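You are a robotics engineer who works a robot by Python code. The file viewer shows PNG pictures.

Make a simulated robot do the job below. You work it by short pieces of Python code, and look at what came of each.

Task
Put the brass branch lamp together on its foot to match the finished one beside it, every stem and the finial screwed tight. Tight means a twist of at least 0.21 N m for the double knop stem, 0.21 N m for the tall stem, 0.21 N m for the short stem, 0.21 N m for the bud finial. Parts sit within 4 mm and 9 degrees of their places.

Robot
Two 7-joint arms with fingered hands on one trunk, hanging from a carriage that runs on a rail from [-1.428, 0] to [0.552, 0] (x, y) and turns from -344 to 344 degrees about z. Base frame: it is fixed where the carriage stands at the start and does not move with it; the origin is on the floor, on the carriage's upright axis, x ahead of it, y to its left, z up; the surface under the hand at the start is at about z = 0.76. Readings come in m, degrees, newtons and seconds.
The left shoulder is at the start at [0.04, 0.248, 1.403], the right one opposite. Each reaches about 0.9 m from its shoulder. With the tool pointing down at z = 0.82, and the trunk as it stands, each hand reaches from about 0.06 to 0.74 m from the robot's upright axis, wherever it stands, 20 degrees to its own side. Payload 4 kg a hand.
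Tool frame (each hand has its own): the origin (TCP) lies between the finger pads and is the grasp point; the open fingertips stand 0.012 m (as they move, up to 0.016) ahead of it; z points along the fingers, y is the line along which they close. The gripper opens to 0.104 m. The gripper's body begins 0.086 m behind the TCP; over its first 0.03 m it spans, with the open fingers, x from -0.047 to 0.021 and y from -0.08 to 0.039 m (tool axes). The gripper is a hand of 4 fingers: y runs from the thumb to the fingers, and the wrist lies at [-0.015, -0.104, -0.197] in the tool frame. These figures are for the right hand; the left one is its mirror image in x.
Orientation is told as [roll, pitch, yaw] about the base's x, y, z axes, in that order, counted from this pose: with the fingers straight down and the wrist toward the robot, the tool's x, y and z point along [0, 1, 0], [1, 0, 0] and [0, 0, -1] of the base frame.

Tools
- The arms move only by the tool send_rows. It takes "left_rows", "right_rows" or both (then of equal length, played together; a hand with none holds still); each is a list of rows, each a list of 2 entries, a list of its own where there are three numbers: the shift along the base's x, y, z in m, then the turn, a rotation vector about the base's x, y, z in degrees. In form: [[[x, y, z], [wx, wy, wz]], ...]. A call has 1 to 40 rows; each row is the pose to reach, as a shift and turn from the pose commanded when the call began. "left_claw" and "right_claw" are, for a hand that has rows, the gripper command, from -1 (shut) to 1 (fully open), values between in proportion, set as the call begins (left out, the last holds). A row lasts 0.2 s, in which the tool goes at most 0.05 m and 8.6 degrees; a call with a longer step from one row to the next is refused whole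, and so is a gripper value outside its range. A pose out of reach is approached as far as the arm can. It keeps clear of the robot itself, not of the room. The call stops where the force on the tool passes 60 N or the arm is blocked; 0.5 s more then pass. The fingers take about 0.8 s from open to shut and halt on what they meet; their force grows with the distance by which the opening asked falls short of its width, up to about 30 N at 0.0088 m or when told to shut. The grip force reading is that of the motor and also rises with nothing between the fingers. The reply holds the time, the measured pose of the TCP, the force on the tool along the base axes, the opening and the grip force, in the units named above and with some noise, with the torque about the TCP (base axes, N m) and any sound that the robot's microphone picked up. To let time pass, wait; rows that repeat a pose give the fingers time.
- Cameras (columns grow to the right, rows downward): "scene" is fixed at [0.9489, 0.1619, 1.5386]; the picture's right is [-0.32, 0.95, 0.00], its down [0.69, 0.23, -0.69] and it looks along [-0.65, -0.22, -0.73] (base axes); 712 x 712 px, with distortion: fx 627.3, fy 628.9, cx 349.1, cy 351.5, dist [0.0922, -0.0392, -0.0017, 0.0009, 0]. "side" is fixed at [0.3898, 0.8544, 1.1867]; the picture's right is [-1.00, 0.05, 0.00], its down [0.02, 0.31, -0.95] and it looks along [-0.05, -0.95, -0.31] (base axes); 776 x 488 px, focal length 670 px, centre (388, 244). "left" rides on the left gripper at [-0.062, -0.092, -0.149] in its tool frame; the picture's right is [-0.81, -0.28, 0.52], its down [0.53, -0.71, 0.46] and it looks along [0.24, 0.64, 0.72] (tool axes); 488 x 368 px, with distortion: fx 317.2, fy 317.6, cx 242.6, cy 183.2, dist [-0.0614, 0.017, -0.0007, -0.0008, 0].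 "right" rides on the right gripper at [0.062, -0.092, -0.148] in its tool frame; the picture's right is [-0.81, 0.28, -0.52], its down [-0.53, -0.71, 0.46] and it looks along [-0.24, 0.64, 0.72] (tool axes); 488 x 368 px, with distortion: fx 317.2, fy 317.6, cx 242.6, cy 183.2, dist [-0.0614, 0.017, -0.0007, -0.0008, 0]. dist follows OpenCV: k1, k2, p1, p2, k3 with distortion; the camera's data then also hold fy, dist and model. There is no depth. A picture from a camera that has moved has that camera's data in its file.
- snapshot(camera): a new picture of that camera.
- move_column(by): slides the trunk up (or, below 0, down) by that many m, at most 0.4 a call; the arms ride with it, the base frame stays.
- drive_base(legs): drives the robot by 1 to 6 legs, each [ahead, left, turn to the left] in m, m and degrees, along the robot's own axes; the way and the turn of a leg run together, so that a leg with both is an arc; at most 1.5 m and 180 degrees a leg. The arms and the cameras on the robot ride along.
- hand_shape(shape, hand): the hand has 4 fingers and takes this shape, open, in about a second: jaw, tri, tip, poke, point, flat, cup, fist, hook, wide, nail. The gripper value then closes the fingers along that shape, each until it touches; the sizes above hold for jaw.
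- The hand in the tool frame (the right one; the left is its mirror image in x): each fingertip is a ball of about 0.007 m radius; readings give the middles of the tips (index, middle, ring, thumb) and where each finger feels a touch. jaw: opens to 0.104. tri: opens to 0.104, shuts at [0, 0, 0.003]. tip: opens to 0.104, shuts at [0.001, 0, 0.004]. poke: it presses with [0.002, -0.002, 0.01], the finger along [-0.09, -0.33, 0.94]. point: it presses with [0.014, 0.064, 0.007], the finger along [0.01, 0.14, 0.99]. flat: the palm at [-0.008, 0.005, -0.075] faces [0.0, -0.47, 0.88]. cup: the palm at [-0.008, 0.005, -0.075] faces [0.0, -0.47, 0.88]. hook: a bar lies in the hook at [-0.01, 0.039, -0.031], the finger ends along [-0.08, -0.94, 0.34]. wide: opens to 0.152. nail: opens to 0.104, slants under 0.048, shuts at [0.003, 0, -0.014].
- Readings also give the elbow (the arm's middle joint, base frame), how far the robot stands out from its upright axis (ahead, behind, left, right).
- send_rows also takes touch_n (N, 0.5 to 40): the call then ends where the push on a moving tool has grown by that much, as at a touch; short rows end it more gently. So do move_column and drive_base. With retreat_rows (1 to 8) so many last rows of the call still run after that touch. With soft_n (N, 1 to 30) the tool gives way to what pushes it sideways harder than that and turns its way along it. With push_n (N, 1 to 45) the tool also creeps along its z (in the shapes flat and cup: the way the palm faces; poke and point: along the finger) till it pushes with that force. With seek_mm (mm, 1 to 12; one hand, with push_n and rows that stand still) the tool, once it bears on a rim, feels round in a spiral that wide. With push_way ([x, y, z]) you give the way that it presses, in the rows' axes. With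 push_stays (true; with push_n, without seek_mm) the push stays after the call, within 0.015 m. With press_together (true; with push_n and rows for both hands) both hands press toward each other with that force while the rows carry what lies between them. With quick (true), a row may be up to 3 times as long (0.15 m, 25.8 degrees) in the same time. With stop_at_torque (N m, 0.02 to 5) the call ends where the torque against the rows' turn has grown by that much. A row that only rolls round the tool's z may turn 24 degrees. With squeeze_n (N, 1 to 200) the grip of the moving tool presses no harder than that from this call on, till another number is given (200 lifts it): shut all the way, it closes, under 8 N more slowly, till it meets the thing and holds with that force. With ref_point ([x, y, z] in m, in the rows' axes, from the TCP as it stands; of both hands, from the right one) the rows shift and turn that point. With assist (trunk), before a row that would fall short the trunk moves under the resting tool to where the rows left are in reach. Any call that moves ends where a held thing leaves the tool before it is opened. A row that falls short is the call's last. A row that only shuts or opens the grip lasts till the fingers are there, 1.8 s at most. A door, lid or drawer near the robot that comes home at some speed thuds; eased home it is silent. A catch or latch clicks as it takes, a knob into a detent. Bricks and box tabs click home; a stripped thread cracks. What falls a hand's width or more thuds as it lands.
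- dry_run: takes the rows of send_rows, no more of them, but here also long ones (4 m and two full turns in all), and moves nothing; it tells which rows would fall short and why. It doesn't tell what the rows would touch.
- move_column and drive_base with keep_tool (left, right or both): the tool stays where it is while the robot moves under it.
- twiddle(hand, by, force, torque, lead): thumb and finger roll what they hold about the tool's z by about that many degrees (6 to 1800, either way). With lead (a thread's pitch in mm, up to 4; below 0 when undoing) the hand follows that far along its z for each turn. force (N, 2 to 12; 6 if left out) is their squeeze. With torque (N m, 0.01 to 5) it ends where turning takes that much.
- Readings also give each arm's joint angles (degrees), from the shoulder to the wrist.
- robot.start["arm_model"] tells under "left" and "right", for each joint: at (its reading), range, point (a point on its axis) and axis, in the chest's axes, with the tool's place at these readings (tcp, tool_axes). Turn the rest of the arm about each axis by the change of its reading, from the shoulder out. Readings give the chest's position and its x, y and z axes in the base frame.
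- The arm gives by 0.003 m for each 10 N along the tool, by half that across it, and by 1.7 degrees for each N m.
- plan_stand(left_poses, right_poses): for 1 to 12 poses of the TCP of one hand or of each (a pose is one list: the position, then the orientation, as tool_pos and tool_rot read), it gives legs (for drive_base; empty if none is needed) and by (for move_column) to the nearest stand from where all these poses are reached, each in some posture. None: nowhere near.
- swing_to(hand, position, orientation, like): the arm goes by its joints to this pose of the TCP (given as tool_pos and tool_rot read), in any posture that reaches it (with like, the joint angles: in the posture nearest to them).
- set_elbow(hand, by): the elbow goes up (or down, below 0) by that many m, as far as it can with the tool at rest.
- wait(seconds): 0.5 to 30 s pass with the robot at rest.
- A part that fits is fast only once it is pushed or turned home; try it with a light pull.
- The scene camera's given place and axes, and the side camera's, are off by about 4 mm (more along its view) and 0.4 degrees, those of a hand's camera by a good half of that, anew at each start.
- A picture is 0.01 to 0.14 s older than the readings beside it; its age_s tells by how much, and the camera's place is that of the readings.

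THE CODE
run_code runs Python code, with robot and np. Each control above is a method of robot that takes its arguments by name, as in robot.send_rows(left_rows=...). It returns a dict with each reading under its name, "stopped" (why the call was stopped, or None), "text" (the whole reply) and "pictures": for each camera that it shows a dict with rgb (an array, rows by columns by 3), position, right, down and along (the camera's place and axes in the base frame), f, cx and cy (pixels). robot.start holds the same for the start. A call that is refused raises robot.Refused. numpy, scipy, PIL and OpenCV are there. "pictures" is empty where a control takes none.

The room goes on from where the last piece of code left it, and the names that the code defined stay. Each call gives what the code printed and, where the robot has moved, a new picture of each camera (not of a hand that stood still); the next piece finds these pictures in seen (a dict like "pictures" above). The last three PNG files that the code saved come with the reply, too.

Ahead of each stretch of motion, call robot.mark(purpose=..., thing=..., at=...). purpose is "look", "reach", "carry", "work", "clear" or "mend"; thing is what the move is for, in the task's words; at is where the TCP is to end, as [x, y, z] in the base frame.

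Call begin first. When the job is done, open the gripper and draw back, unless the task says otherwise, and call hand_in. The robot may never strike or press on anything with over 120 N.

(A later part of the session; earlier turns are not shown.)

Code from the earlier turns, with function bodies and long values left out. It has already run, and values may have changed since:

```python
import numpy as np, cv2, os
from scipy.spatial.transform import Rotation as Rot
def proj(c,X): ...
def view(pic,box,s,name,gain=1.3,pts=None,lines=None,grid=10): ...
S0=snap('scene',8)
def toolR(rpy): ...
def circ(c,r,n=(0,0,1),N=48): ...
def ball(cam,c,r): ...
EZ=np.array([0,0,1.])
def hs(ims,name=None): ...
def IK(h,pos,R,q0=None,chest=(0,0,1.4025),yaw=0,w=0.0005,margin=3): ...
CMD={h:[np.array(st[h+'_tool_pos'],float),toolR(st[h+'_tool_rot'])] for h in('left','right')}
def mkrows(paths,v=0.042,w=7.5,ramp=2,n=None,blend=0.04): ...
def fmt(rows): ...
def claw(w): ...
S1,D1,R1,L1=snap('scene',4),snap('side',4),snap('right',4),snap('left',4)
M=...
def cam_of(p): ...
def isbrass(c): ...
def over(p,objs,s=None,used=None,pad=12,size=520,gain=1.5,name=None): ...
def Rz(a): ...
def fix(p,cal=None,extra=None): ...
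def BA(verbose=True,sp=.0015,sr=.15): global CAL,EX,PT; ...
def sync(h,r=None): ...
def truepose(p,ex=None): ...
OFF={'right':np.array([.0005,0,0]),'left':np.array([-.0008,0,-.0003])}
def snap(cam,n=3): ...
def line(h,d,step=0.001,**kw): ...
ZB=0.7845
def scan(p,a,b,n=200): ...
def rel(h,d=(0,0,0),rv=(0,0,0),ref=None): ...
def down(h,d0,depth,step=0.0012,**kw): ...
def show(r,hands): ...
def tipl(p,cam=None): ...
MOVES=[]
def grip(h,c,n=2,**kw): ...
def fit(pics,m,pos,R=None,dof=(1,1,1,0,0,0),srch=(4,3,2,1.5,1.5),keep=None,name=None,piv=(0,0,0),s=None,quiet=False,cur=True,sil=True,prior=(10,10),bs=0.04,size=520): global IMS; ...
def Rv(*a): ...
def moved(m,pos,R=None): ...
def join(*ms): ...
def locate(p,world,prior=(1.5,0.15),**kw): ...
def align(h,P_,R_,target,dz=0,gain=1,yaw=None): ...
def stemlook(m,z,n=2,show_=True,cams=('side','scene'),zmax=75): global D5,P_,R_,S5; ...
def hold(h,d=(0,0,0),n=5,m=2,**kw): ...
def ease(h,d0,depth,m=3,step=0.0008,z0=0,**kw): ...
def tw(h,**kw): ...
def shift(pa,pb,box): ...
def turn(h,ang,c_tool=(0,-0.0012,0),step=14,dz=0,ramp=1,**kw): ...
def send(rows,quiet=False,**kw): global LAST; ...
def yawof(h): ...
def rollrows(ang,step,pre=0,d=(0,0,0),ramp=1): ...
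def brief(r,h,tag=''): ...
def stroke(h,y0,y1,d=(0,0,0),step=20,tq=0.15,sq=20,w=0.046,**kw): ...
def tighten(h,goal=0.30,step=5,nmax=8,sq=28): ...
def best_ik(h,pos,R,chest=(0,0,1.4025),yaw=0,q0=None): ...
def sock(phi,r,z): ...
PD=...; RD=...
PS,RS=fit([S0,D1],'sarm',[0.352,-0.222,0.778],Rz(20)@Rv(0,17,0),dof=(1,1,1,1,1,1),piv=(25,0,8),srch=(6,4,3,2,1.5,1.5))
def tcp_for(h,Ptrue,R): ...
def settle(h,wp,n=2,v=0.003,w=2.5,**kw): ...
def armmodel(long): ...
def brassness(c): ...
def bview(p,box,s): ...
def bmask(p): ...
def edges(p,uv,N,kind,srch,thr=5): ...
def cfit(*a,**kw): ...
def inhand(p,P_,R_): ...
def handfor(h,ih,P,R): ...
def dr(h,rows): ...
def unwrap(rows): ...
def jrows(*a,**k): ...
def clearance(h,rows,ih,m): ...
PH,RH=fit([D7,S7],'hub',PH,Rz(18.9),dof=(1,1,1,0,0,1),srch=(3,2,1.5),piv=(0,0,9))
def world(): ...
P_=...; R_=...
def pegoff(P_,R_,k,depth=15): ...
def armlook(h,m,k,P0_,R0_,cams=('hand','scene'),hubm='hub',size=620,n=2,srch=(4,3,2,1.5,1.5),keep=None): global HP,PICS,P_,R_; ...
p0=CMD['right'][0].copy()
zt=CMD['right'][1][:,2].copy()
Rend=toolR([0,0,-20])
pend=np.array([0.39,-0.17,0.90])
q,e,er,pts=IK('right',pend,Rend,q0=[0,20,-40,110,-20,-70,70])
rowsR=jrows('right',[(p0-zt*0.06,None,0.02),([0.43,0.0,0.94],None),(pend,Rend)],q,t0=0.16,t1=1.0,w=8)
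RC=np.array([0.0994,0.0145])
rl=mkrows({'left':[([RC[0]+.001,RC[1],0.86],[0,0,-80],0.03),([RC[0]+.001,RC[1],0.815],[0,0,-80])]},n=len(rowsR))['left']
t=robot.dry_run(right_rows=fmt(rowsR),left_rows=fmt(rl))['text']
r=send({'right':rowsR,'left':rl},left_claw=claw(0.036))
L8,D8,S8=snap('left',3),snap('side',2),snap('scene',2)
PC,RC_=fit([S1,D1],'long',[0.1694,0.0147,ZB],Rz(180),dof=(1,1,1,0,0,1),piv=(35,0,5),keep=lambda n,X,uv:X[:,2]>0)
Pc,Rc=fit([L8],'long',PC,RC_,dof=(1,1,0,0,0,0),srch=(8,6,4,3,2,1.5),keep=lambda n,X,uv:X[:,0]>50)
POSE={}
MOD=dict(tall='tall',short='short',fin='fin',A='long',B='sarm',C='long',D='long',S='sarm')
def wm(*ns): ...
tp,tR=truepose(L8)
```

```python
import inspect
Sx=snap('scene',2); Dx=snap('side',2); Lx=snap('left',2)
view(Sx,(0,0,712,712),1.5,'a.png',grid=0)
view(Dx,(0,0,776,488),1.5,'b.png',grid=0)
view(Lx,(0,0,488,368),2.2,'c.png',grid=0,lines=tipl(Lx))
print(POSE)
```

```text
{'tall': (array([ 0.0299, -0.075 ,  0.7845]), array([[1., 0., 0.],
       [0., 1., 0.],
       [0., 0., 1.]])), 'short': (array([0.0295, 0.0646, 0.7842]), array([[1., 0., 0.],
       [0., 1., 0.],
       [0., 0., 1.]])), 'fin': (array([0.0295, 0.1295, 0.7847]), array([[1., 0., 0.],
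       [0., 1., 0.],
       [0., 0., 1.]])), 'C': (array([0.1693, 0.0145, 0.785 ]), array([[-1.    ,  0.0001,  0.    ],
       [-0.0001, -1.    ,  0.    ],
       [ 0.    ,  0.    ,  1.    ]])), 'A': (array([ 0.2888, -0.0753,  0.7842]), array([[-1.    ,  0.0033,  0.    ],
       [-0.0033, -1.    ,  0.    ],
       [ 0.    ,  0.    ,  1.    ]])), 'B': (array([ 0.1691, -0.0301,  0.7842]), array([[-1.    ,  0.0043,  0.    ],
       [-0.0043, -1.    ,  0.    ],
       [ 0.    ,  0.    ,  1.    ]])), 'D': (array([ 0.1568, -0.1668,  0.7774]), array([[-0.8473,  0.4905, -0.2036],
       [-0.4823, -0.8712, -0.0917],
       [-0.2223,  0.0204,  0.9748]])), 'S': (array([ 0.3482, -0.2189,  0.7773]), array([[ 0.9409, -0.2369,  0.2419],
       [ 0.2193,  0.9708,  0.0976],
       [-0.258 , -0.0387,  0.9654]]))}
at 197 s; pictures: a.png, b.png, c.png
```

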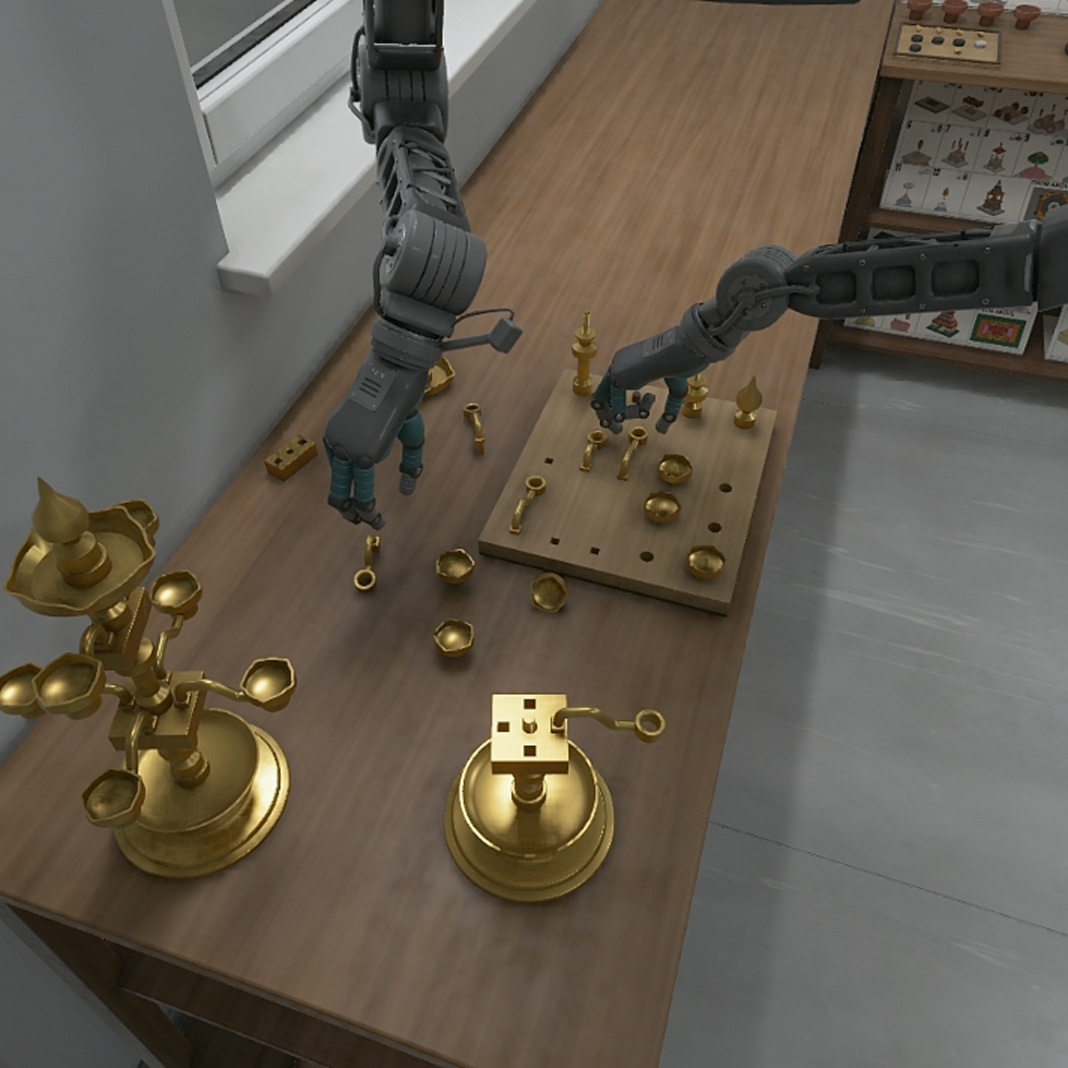

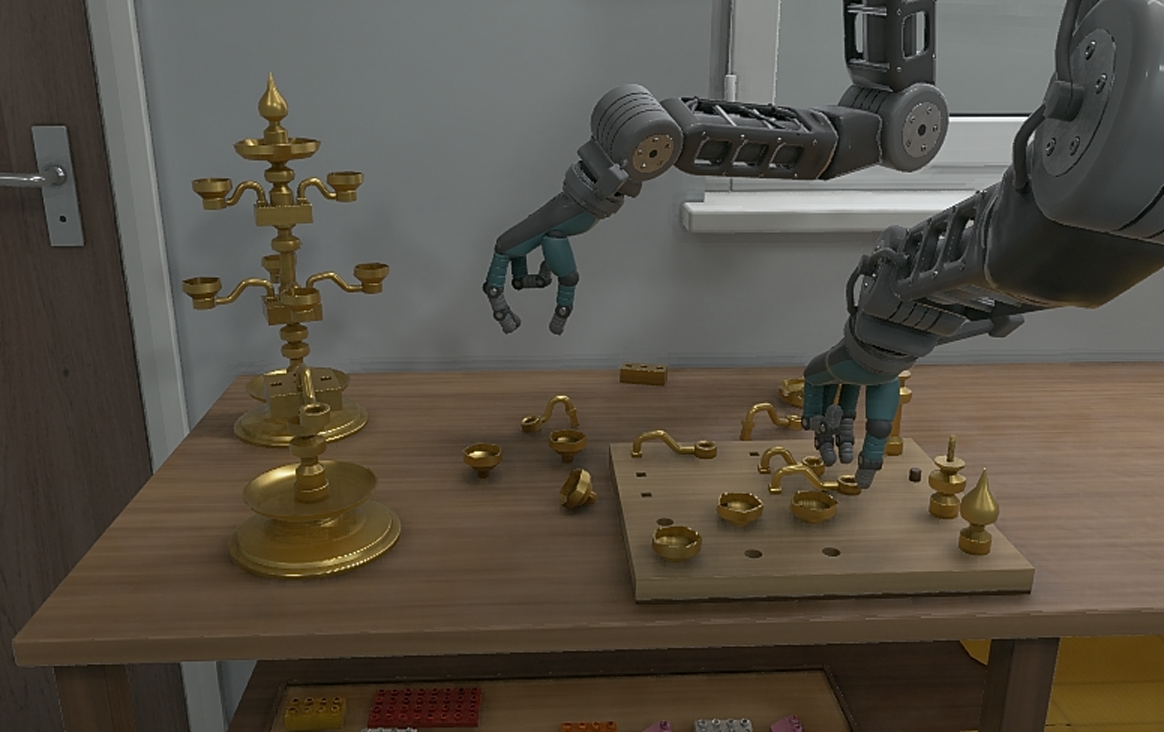

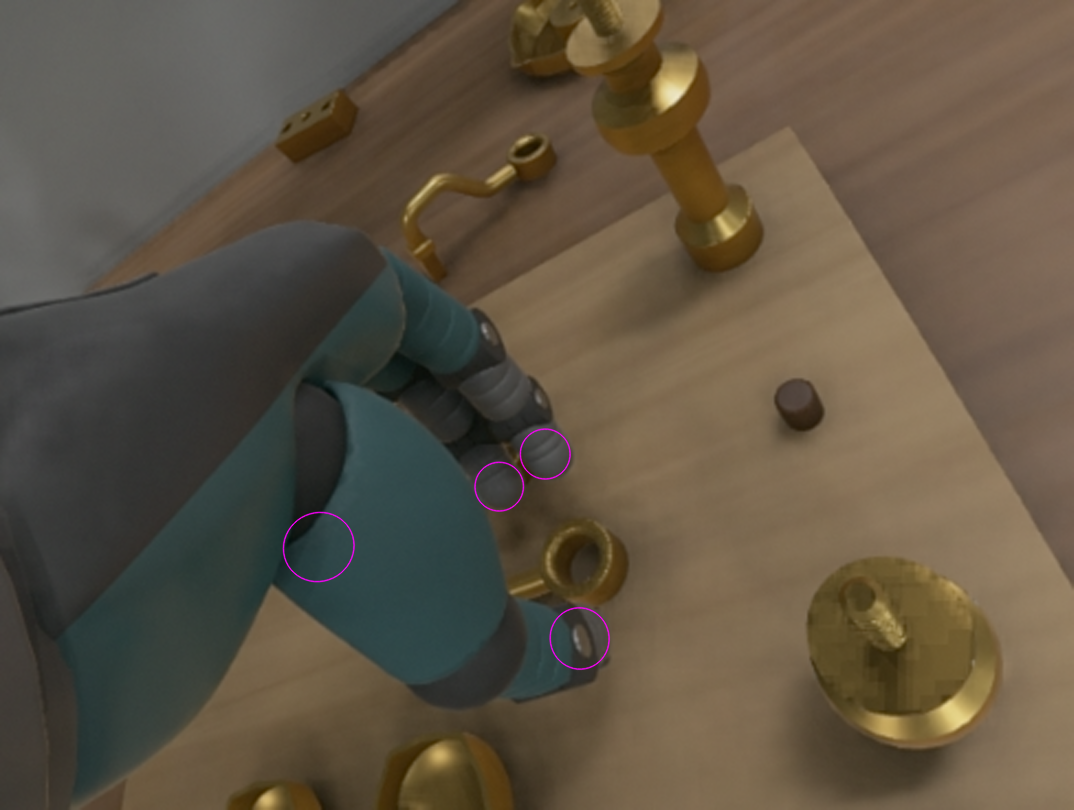

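```python
robot.mark(purpose='reach',thing='long arm on the board',at=[0.099,0.0143,0.801])
rows=np.zeros((8,6)); zz=np.array([3,6,8.5,10.3,11.5,12.4,13.1,13.7]); rows[:,2]=-zz/1000; s=np.minimum(1,np.arange(1,9)/3); rows[:,0]=-0.0013*s; rows[:,1]=-0.0002*s
r=send({'left':rows},left_claw=claw(0.028),touch_n=2.5)
Lx=snap('left',2); Dx=snap('side',2)
locate(Lx,wm('tall','short','C'),size=500); A_=IMS[:1]
tp,tR=truepose(Lx); print('ring in tool',np.round(tR.T@(np.array([0.0994,0.0145,ZB+0.0075])-tp)*1000,1),'TCP over board',(tp[2]-ZB)*1000)
hs([view(Lx,(190,170,320,310),5,None,grid=0,lines=tipl(Lx)),view(Dx,(500,260,620,350),7,None,grid=0)],'a.png')
```

```text
t 198.3 stopped: stopped in row 5 (left hand): the force on the tool changed by as much as was asked; the commanded pose now lies on the row's line, as far along as the tool got
  left pos [0.0969, 0.0146, 0.803] rot [0.5, 0.4, -80.2] d(mm) [-2.4  0.3 -4.8] F [-0.1, 0.1, -0.5] T [0.01, 0.01, 0.0] w 0.0289 ff 0.1
    q [17.4, 40.8, -101.1, 112.7, -5.2, -35.6, 24.6] elbow [0.1148, 0.4381, 1.1511] tips [[-0.0097, 0.0203, 0.0043], [0.0091, 0.0206, 0.0037], [0.0251, -0.0072, -0.0561], [-0.0008, -0.0228, 0.0033]]
hand true-cmd mm [-0.8  0.6 -2.1] true-read [1.6 0.3 2.7] rot [0.57 0.06 0.21]
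ring in tool [ 0.7  0.8 13.7] TCP over board 21.234379396795845
at 198 s; pictures: scene, left, side, a.png
```

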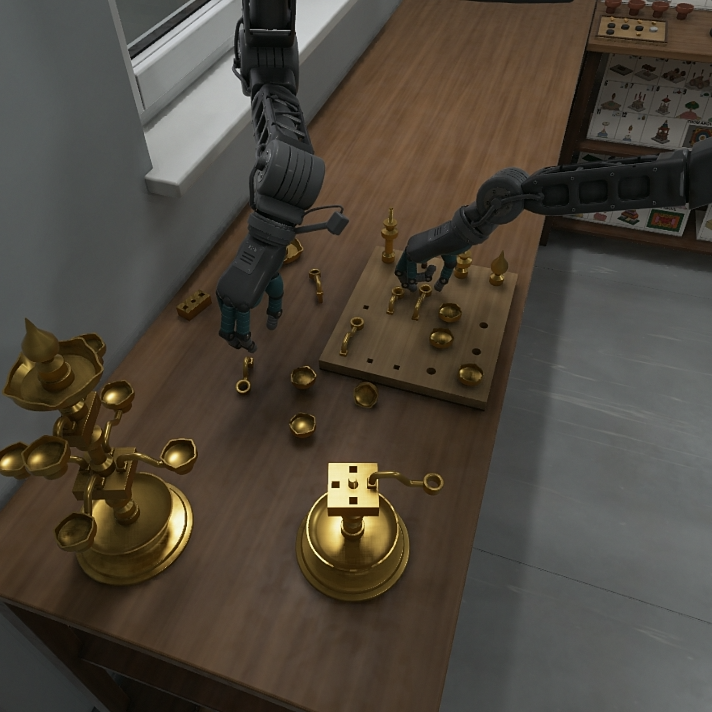

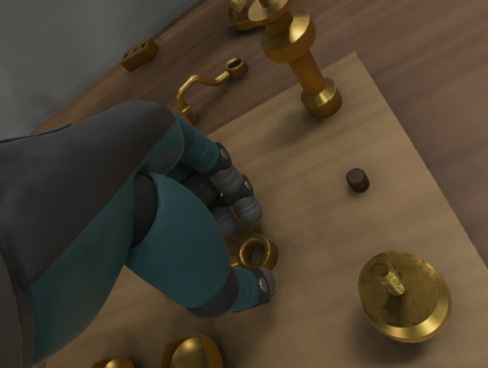

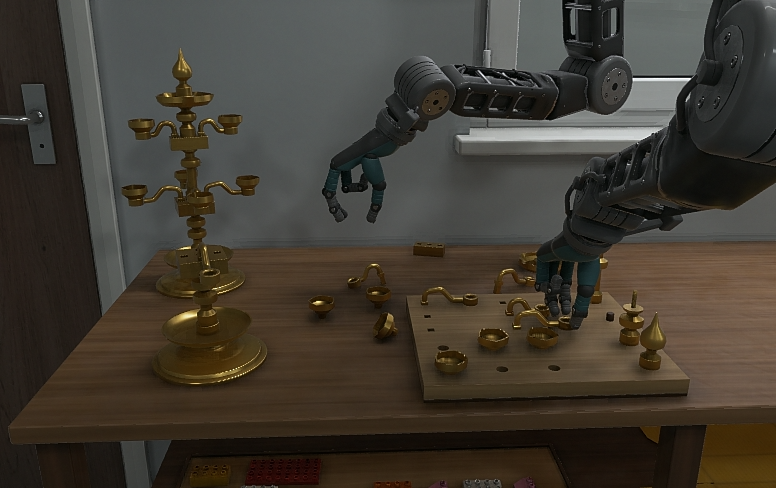

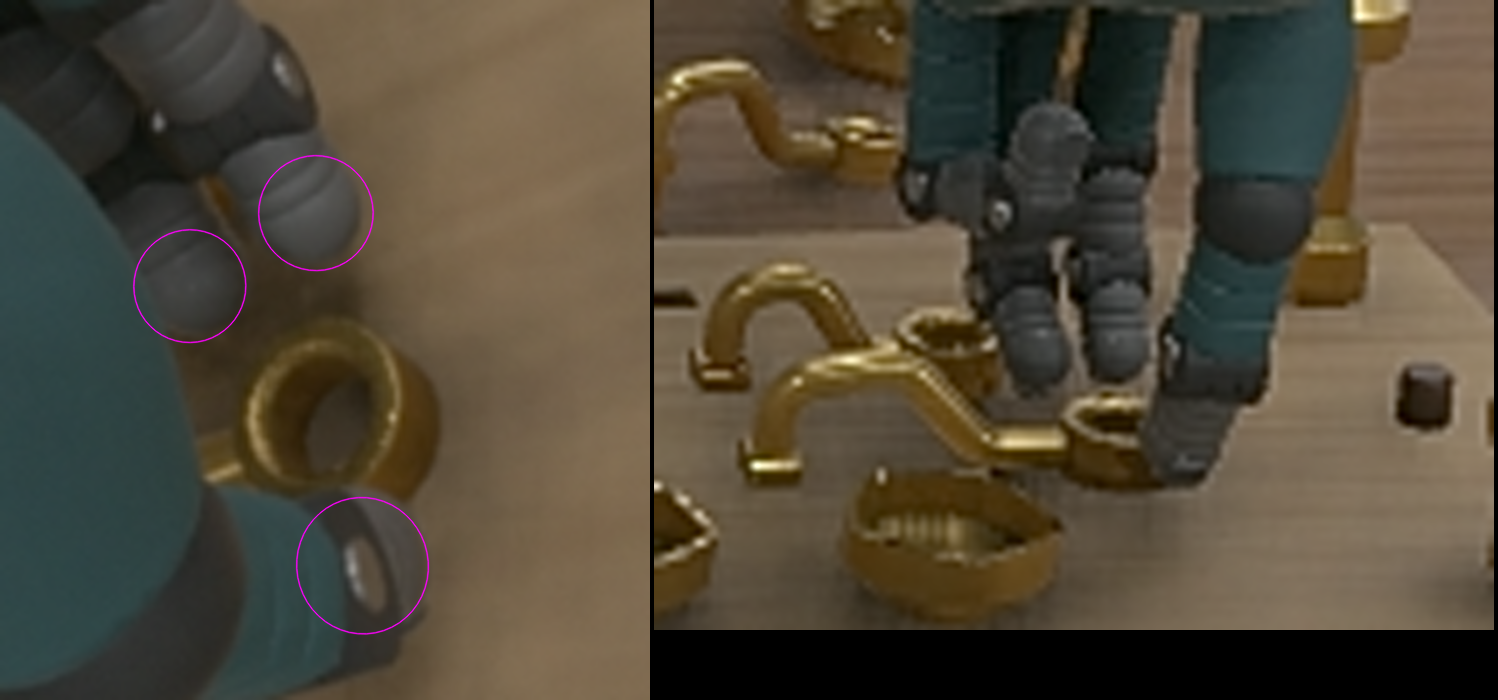

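```python
print(r['text'])
Sx=snap('scene',4); Dx=snap('side',4)
hs([view(Sx,(380,240,480,330),8,None,grid=0),view(Dx,(290,160,410,250),7,None,grid=0)],'a.png')
m=M['long']; print([ (np.round(q.min(0)*1000,1),np.round(q.max(0)*1000,1)) for q in m['prims']])
```

```text
clock: 198.3
left_tool_pos: [0.0969, 0.0146, 0.803]
left_tool_rot: [0.5, 0.4, -80.2]
left_force: [-0.1, 0.1, -0.5]
left_torque: [0.01, 0.01, 0.0]
left_width: 0.0289
left_finger_force: 0.1
left_shape: tri
left_fingertips: [[-0.0097, 0.0203, 0.0043], [0.0091, 0.0206, 0.0037], [0.0251, -0.0072, -0.0561], [-0.0008, -0.0228, 0.0033]]
left_joint angles: [17.4, 40.8, -101.1, 112.7, -5.2, -35.6, 24.6]
left_elbow: [0.1148, 0.4381, 1.1511]
right_tool_pos: [0.3901, -0.1664, 0.9004]
right_tool_rot: [0.1, 0.1, -19.5]
right_force: [-0.1, -0.3, 0.3]
right_torque: [0.02, -0.01, 0.0]
right_width: 0.0342
right_finger_force: 0.1
right_shape: tri
right_fingertips: [[0.0093, 0.0239, 0.0044], [-0.008, 0.0244, 0.0036], [-0.0253, -0.0067, -0.0564], [-0.0004, -0.0265, 0.0029]]
right_joint angles: [-16.8, 13.7, -25.1, 117.0, -23.4, -71.5, 51.2]
right_elbow: [-0.0262, -0.3101, 1.0901]
left joints allow a turn about the tool's z of: [60.0, -150.0]
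trunk travel left (down, up): [-0.526, 0.237]
robot x, y, heading: [-0.0013, -0.0005, 0.1]
stands out: [0.446, 0.097, 0.507, 0.382]
chest position: [0.0002, -0.0, 1.405]
chest axes: [[1.0, 0.0, 0.0], [0.0, 1.0, 0.0], [0.0, 0.0, 1.0]]
stopped in row 5 (left hand): the force on the tool changed by as much as was asked; the commanded pose now lies on the row's line, as far along as the tool got
[(array([-3.5, -3.5, -0.5]), array([ 3.5,  3.5, 15.5])), (array([-3.5, -3.5,  8.5]), array([ 5. ,  3.5, 20.5])), (array([-2. , -3.5, 13.5]), array([ 9.5,  3.5, 24.2])), (array([ 2.5, -3.5, 17.2]), array([18.5,  3.5, 26. ])), (array([11.5, -3.5, 19. ]), array([27.5,  3.5, 27. ])), (array([20.5, -3.5, 17. ]), array([32.5,  3.5, 27. ])), (array([25.5, -3.5,  2. ]), array([46.5,  3.5, 24. ])), (array([39.5, -3.5,  1.8]), array([61.5,  3.5,  9. ])), (array([ 58.8, -11.2,   0. ]), array([81.2, 11.2, 10. ])), (array([-5.1, -5.1,  0. ]), array([5.1, 5.1, 3. ])), (array([ -3.7,  -3.7, -15. ]), array([3.7, 3.7, 0. ]))]
at 198 s; pictures: a.png
```

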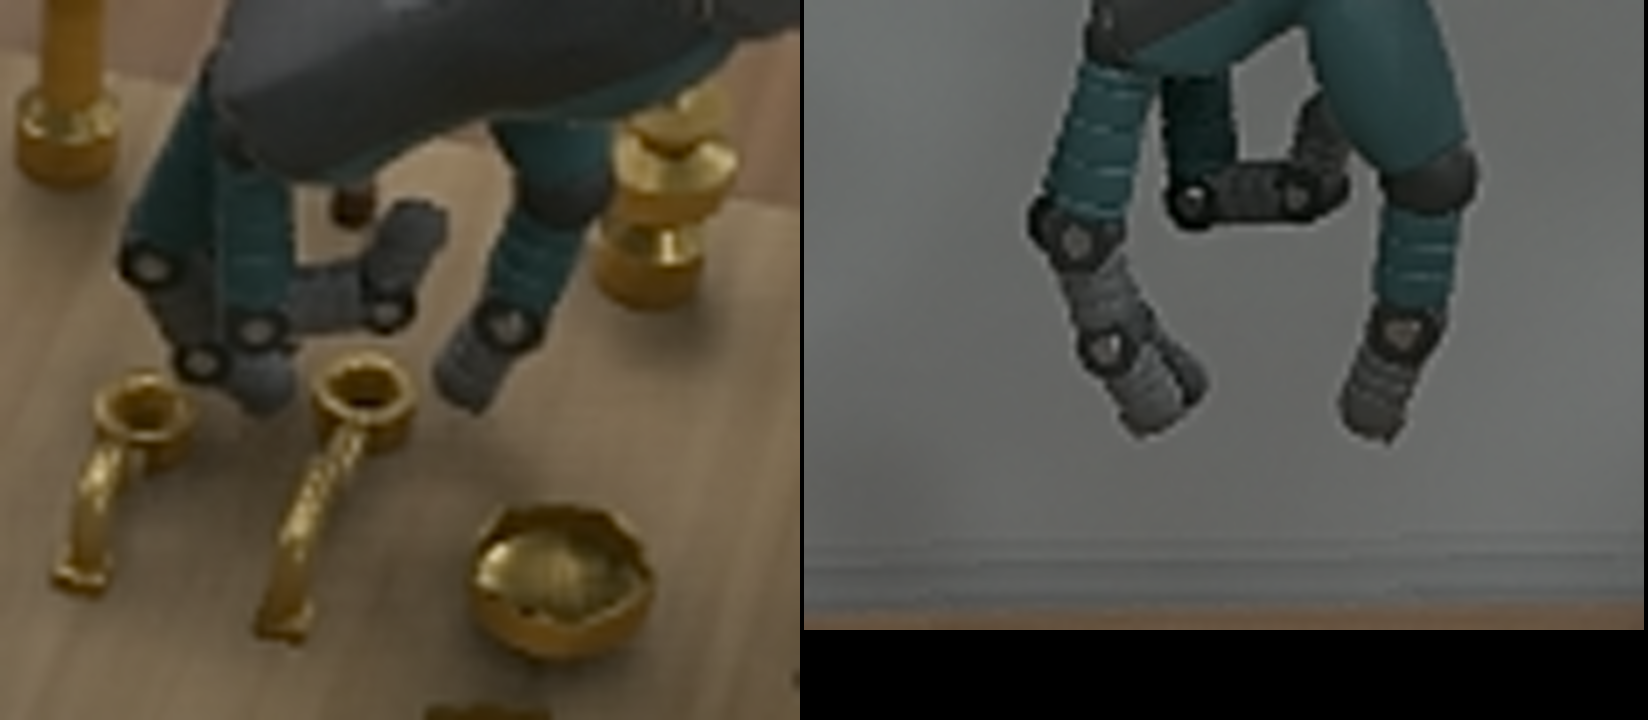

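```python
def tipsin(ph,p): 
    tp,tR=truepose(ph); return [ball(cam_of(p),tp+tR@t,.007) for t in ph['tips']]
def ringl(p,c,z0=0,z1=.010,r=.0112): return [proj(cam_of(p),circ(np.array(c)+[0,0,z],r,EZ)) for z in(z0,z1)]
c=np.array([0.0994,0.0145,ZB])
hs([view(Sx,(390,260,460,310),12,None,grid=0,lines=tipsin(Lx,Sx)+ringl(Sx,c)),view(Dx,(535,285,600,335),12,None,grid=0,lines=tipsin(Lx,Dx)+ringl(Dx,c))],'a.png')
for mv in MOVES[-12:]:
    rr=mv[3]; h=list(mv[1])[0]; print(rr['clock'],h,len(mv[1][h]),mv[2],rr[h+'_tool_pos'],rr[h+'_force'],rr[h+'_width'],rr[h+'_finger_force'],rr.get(h+'_touch'),(rr['stopped'] or '')[:40])
```

```text
171.9 right 5 {'right_claw': -0.423076923076923} [0.418, 0.0405, 0.8112] [-0.7, -0.3, 0.2] 0.0302 0.1 None 
173.4 right 6 {} [0.4165, 0.0312, 0.7758] [0.9, 0.1, -0.2] 0.0302 0.0 None 
175.6 right 5 {'right_claw': -1, 'squeeze_n': 9} [0.4164, 0.0313, 0.7758] [-0.3, 0.0, -0.4] 0.0039 8.8 [[0.0093, 0.0025, 0.0022], [-0.0093, 0.0023, 0.0026], None, [-0.0024, -0.0086, 0.0006]] 
177.0 right 5 {'squeeze_n': 13, 'right_claw': -1} [0.417, 0.0297, 0.8261] [0.5, -0.6, -1.0] 0.0031 13.0 [[0.0084, 0.0032, 0.0031], [-0.0093, 0.002, 0.0032], None, [-0.0016, -0.0083, 0.0006]] 
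183.5 right 32 {} [0.5521, 0.1251, 0.9372] [-0.7, -0.5, -0.7] 0.0021 12.8 [[0.0088, 0.0036, 0.0031], [-0.0088, 0.0018, 0.0027], None, [-0.002, -0.0085, 0.0017]] 
184.5 right 5 {} [0.5531, 0.1264, 0.9317] [0.7, 0.0, -0.2] 0.002 13.1 [[0.0089, 0.0025, 0.0031], [-0.0083, 0.0022, 0.0018], None, [-0.0025, -0.009, 0.001]] 
185.2 right 3 {} [0.5538, 0.1259, 0.9293] [-0.2, -0.2, -1.3] 0.002 12.9 [[0.0101, 0.0031, 0.0034], [-0.0085, 0.0025, 0.0019], None, [-0.0023, -0.009, 0.0018]] 
187.0 right 7 {} [0.5541, 0.1243, 0.9239] [0.3, 0.3, -1.2] 0.0019 13.2 [[0.0085, 0.0016, 0.0032], [-0.0086, 0.0023, 0.0022], None, [-0.0021, -0.0087, 0.0016]] 
188.7 right 7 {'touch_n': 2.5} [0.5555, 0.1259, 0.9107] [-0.3, -0.2, -1.5] 0.0019 12.6 [[0.0087, 0.0027, 0.0028], [-0.0079, 0.0028, 0.0018], None, [-0.0025, -0.0088, 0.0022]] 
190.1 right 2 {'right_claw': -0.34615384615384603} [0.5556, 0.1258, 0.9108] [-0.6, -0.5, -0.4] 0.0343 0.1 None 
196.8 right 31 {'left_claw': -0.3076923076923077} [0.3904, -0.1666, 0.9002] [-0.7, 0.3, 0.4] 0.0342 0.1 None 
198.3 left 8 {'left_claw': -0.46153846153846145, 'touch_n': 2.5} [0.0969, 0.0146, 0.803] [-0.1, 0.1, -0.5] 0.0289 0.1 None stopped in row 5 (left hand): the force
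at 198 s; pictures: a.png
```

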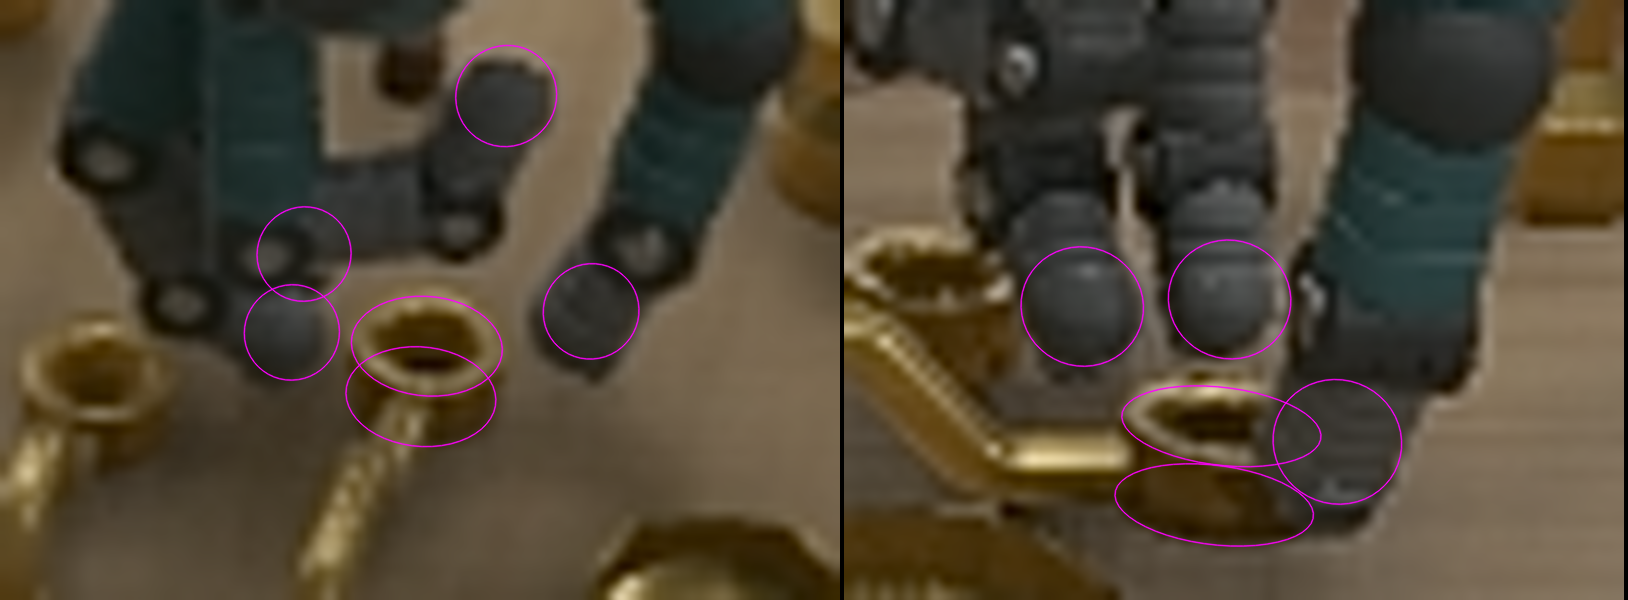

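```python
r=line('left',(0,0.0002,-0.0075),step=0.0015,touch_n=3.5)
Lx=snap('left',2); Dx=snap('side',3); Sx=snap('scene',3)
locate(Lx,wm('tall','short','C'),size=500); A_=IMS[:1]
tp,tR=truepose(Lx); print('ring in tool',np.round(tR.T@(np.array([0.0994,0.0145,ZB+0.0075])-tp)*1000,1),'TCP over board',(tp[2]-ZB)*1000)
hs([view(Sx,(390,260,460,310),9,None,grid=0,lines=tipsin(Lx,Sx)+ringl(Sx,c)),view(Dx,(535,285,600,335),9,None,grid=0,lines=tipsin(Lx,Dx)+ringl(Dx,c)),view(Lx,(190,170,320,310),3.5,None,grid=0,lines=tipl(Lx))],'a.png')
```

```text
t 199.9 stopped: None
  left pos [0.0944, 0.0143, 0.7955] rot [0.5, 0.4, -80.2] d(mm) [-4.9 -0.2 -4.8] F [-0.3, 0.3, -0.6] T [-0.02, 0.02, 0.01] w 0.0275 ff 0.1
    q [17.0, 40.4, -101.0, 111.3, -5.5, -34.7, 24.7] elbow [0.1141, 0.436, 1.1451] tips [[-0.0097, 0.0203, 0.0043], [0.0091, 0.0206, 0.0037], [0.0251, -0.0072, -0.0561], [-0.0002, -0.0224, 0.0024]]
hand true-cmd mm [-0.7  0.2 -1.8] true-read [4.2 0.4 3. ] rot [0.29 0.19 0.14]
ring in tool [0.7 0.4 6.5] TCP over board 13.965190867795908
at 200 s; pictures: scene, left, side, a.png
```

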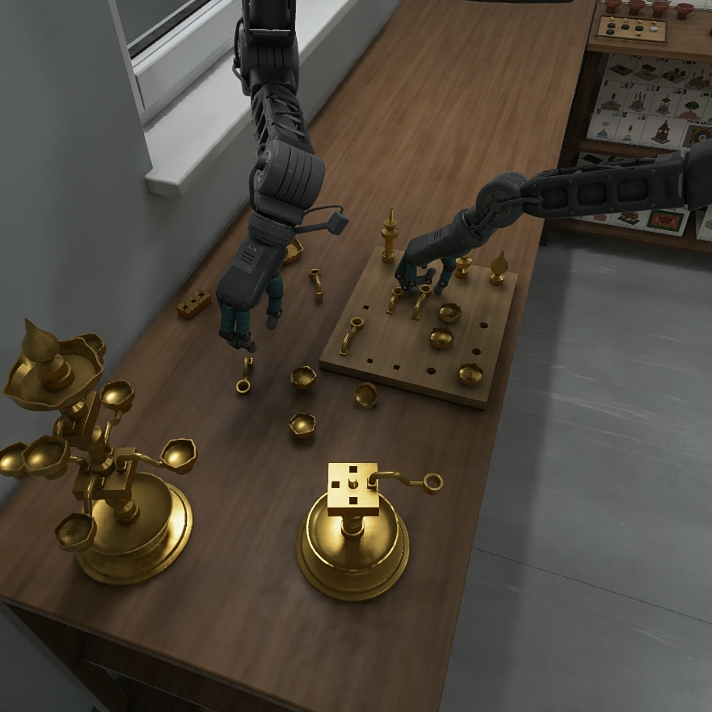

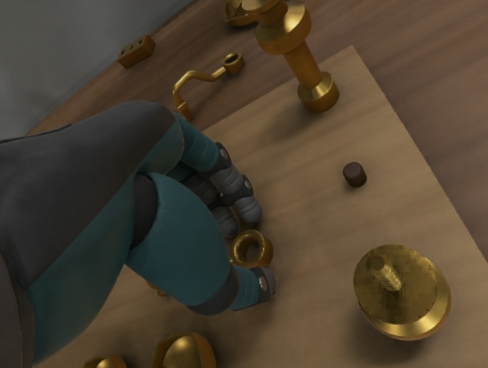

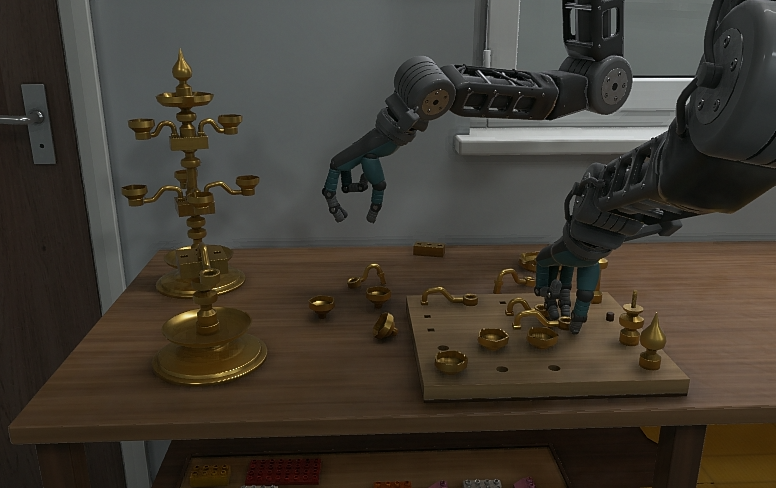

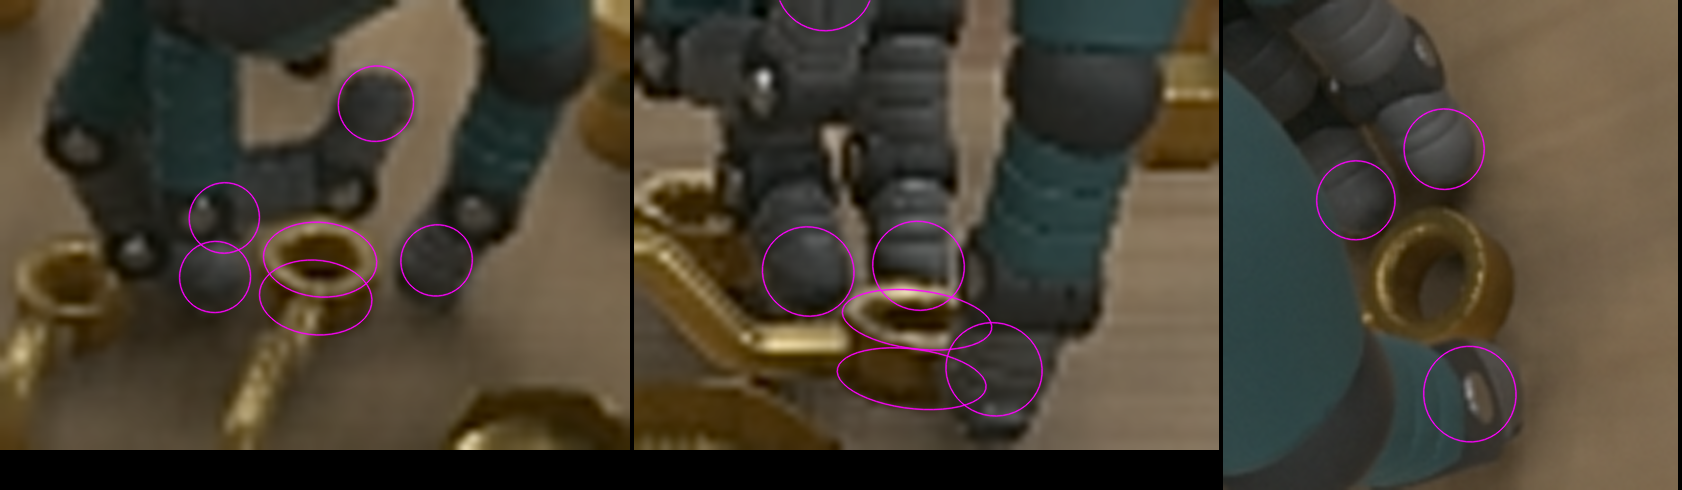

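```python
rows=np.zeros((3,6)); rows[:,2]=[-0.0012,-0.0022,-0.0022]
r=send({'left':rows})
r=grip('left',-1,4,squeeze_n=13)
print(r.get('left_touch'))
Lx=snap('left',2); Dx=snap('side',3); Sx=snap('scene',3)
locate(Lx,wm('tall','short','C'),size=500); A_=IMS[:1]
tp,tR=truepose(Lx); print('ring in tool',np.round(tR.T@(np.array([0.0994,0.0145,ZB+0.0075])-tp)*1000,1),'TCP over board',(tp[2]-ZB)*1000)
hs([view(Sx,(390,260,460,310),9,None,grid=0,lines=tipsin(Lx,Sx)+ringl(Sx,c)),view(Dx,(535,285,600,335),9,None,grid=0,lines=tipsin(Lx,Dx)+ringl(Dx,c)),view(Lx,(190,170,320,310),3.5,None,grid=0,lines=tipl(Lx))],'a.png')
```

```text
t 200.6 stopped: None
  left pos [0.0963, 0.014, 0.7971] rot [0.5, 0.4, -80.2] d(mm) [-3.  -0.5 -1. ] F [-0.7, 1.1, 5.8] T [0.08, 0.01, -0.06] w 0.0281 ff 0.0
    q [17.0, 40.2, -100.9, 111.1, -5.4, -34.7, 24.7] elbow [0.1116, 0.4327, 1.148] tips [[-0.0097, 0.0203, 0.0043], [0.0091, 0.0206, 0.0037], [0.0251, -0.0072, -0.0561], [-0.0005, -0.0229, 0.0032]]
  | left_touch: [-, [0.0115, 0.0375, 0.0007], -, [-0.0031, -0.0259, 0.0118]]
t 202.0 stopped: None
  left pos [0.0966, 0.0144, 0.7969] rot [0.5, 0.5, -80.2] d(mm) [-2.7 -0.1 -1.2] F [0.4, 1.2, 6.8] T [0.1, 0.05, -0.01] w 0.0135 ff 12.8
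    q [17.1, 40.2, -100.9, 111.1, -5.3, -34.7, 24.6] elbow [0.1116, 0.4327, 1.148] tips [[-0.0092, 0.0118, 0.0047], [0.0093, 0.0124, 0.0046], [0.0251, -0.0069, -0.058], [-0.0001, -0.017, 0.0032]]
  | left_mean force: [-0.26, 1.25, 5.65]
  | left_touch: [[-0.0069, 0.0081, 0.0047], [0.0046, 0.0084, 0.0046], -, [-0.0017, -0.0139, 0.0062]]
  | right_mean force: [-0.24, 0.12, -0.06]
[[-0.0069, 0.0081, 0.0047], [0.0046, 0.0084, 0.0046], None, [-0.0017, -0.0139, 0.0062]]
hand true-cmd mm [-0.6 -0.1 -0.3] true-read [2.1 0.  0.9] rot [0.4  0.11 0.15]
ring in tool [0.7 0.2 5.8] TCP over board 13.26304230307407
at 202 s; pictures: scene, left, side, a.png
```

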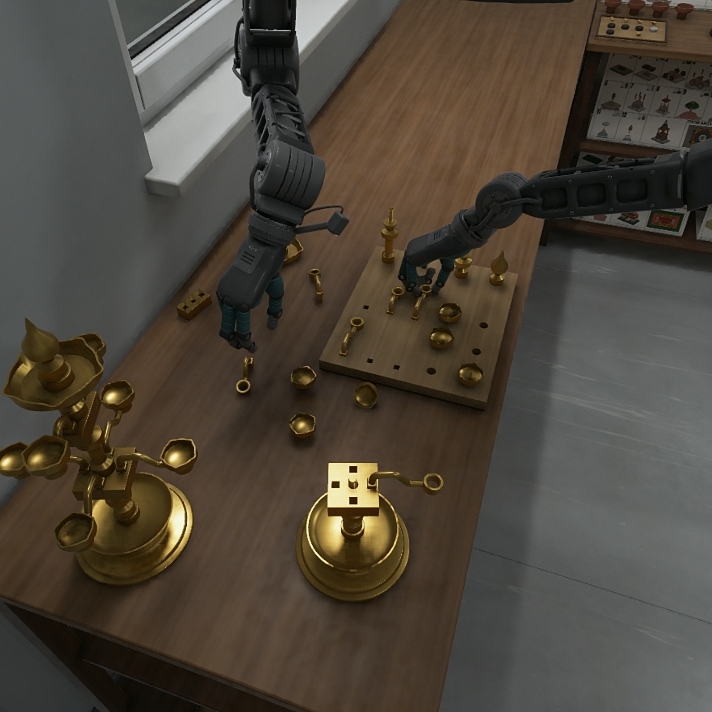

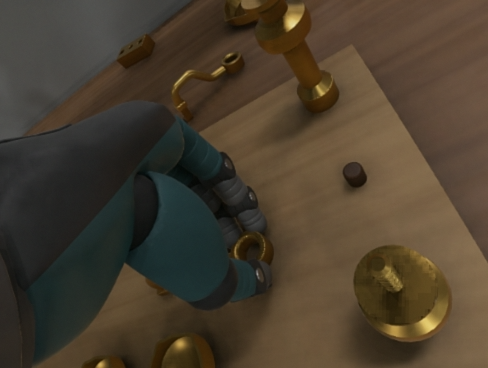

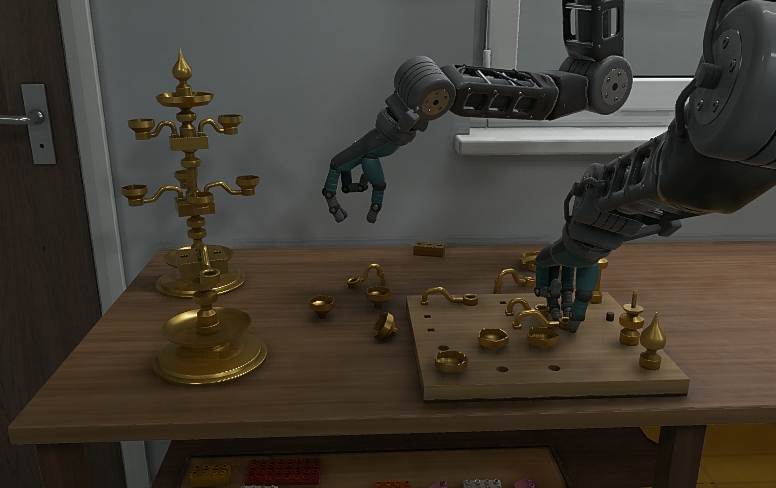

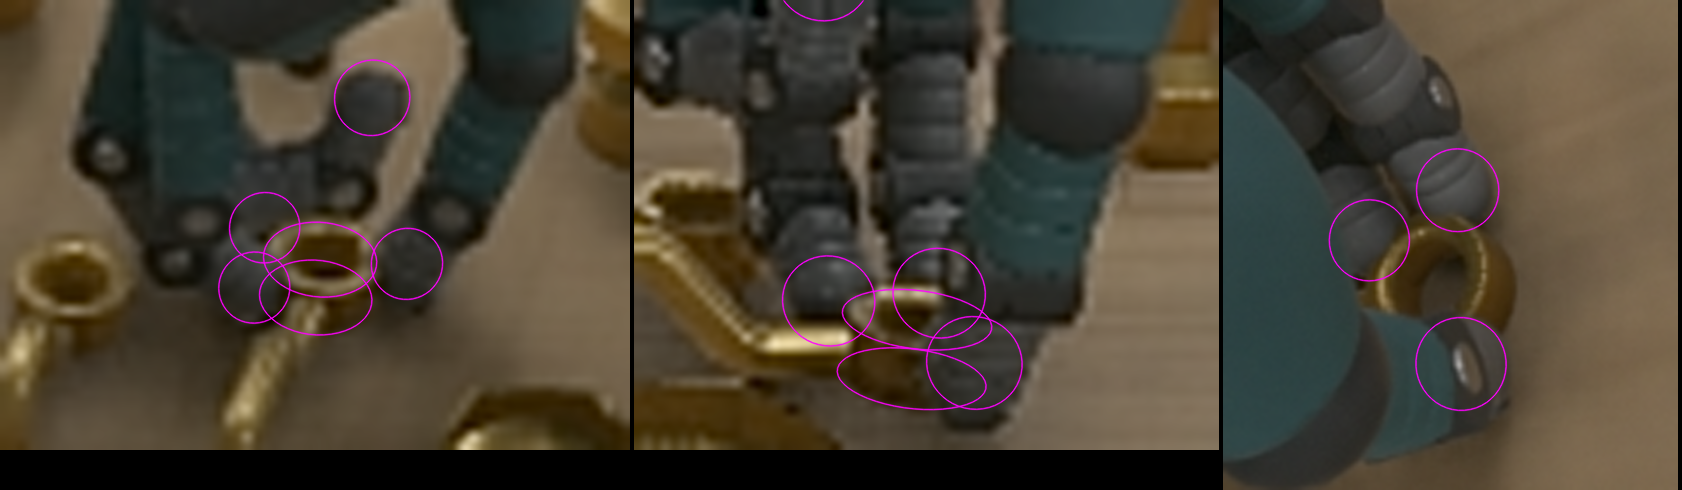

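```python
robot.mark(purpose='carry',thing='long arm to the square hub',at=[0.501,0.0105,0.915])
rows=np.zeros((9,6)); rows[:,2]=np.cumsum([1.5,2,2.5,3,3.5,4,5,6,4])/1000
r=send({'left':rows})
Lx=snap('left',2); Dx=snap('side',3); Sx=snap('scene',3)
locate(Lx,wm('tall','short'),size=500)
P_,R_=fit([Dx,Sx],'long',POSE['C'][0]+[0,0,0.029],POSE['C'][1],dof=(1,1,1,1,1,1),piv=(70,0,5),srch=(6,4,3,2,1.5),cur=False,prior=(3,3),size=700,name='a.png')
IH=inhand(Lx,P_,R_); print(IH[0]*1000,Rot.from_matrix(IH[1]).as_euler('xyz',degrees=True), 'ring',(IH[0]+IH[1]@[.07,0,.005])*1000)
```

```text
t 204.3 stopped: None
  left pos [0.0963, 0.0152, 0.8268] rot [0.5, 0.4, -80.2] d(mm) [-3.   0.7 -2.8] F [0.5, 0.9, -0.5] T [-0.01, 0.05, 0.01] w 0.0125 ff 13.0
    q [18.1, 42.5, -101.0, 117.5, -3.7, -38.6, 23.4] elbow [0.1147, 0.4438, 1.1585] tips [[-0.0092, 0.0118, 0.0047], [0.0088, 0.0111, 0.0044], [0.0252, -0.0038, -0.0668], [0.001, -0.0155, 0.0027]]
  | left_touch: [[-0.0073, 0.0077, 0.0035], [0.0049, 0.0081, 0.0026], -, [-0.0003, -0.0111, 0.0022]]
hand true-cmd mm [-0.3  0.3 -1.2] true-read [ 2.7 -0.4  1.6] rot [ 0.64 -0.07  0.06]
fit pos [0.1673 0.0095 0.8086] rpy [ -0.7  -3.9 177.1] n [133, 94] bias [-0.21 -0.03] med 0.38 sd [0.23 0.47 0.34 0.78 0.44 0.45]
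[66.1519 17.2558 20.2656] [-179.5096    4.3181 -167.1607] ring [-1.5277  1.7868 10.0094]
at 204 s; pictures: scene, left, side, a.png
```

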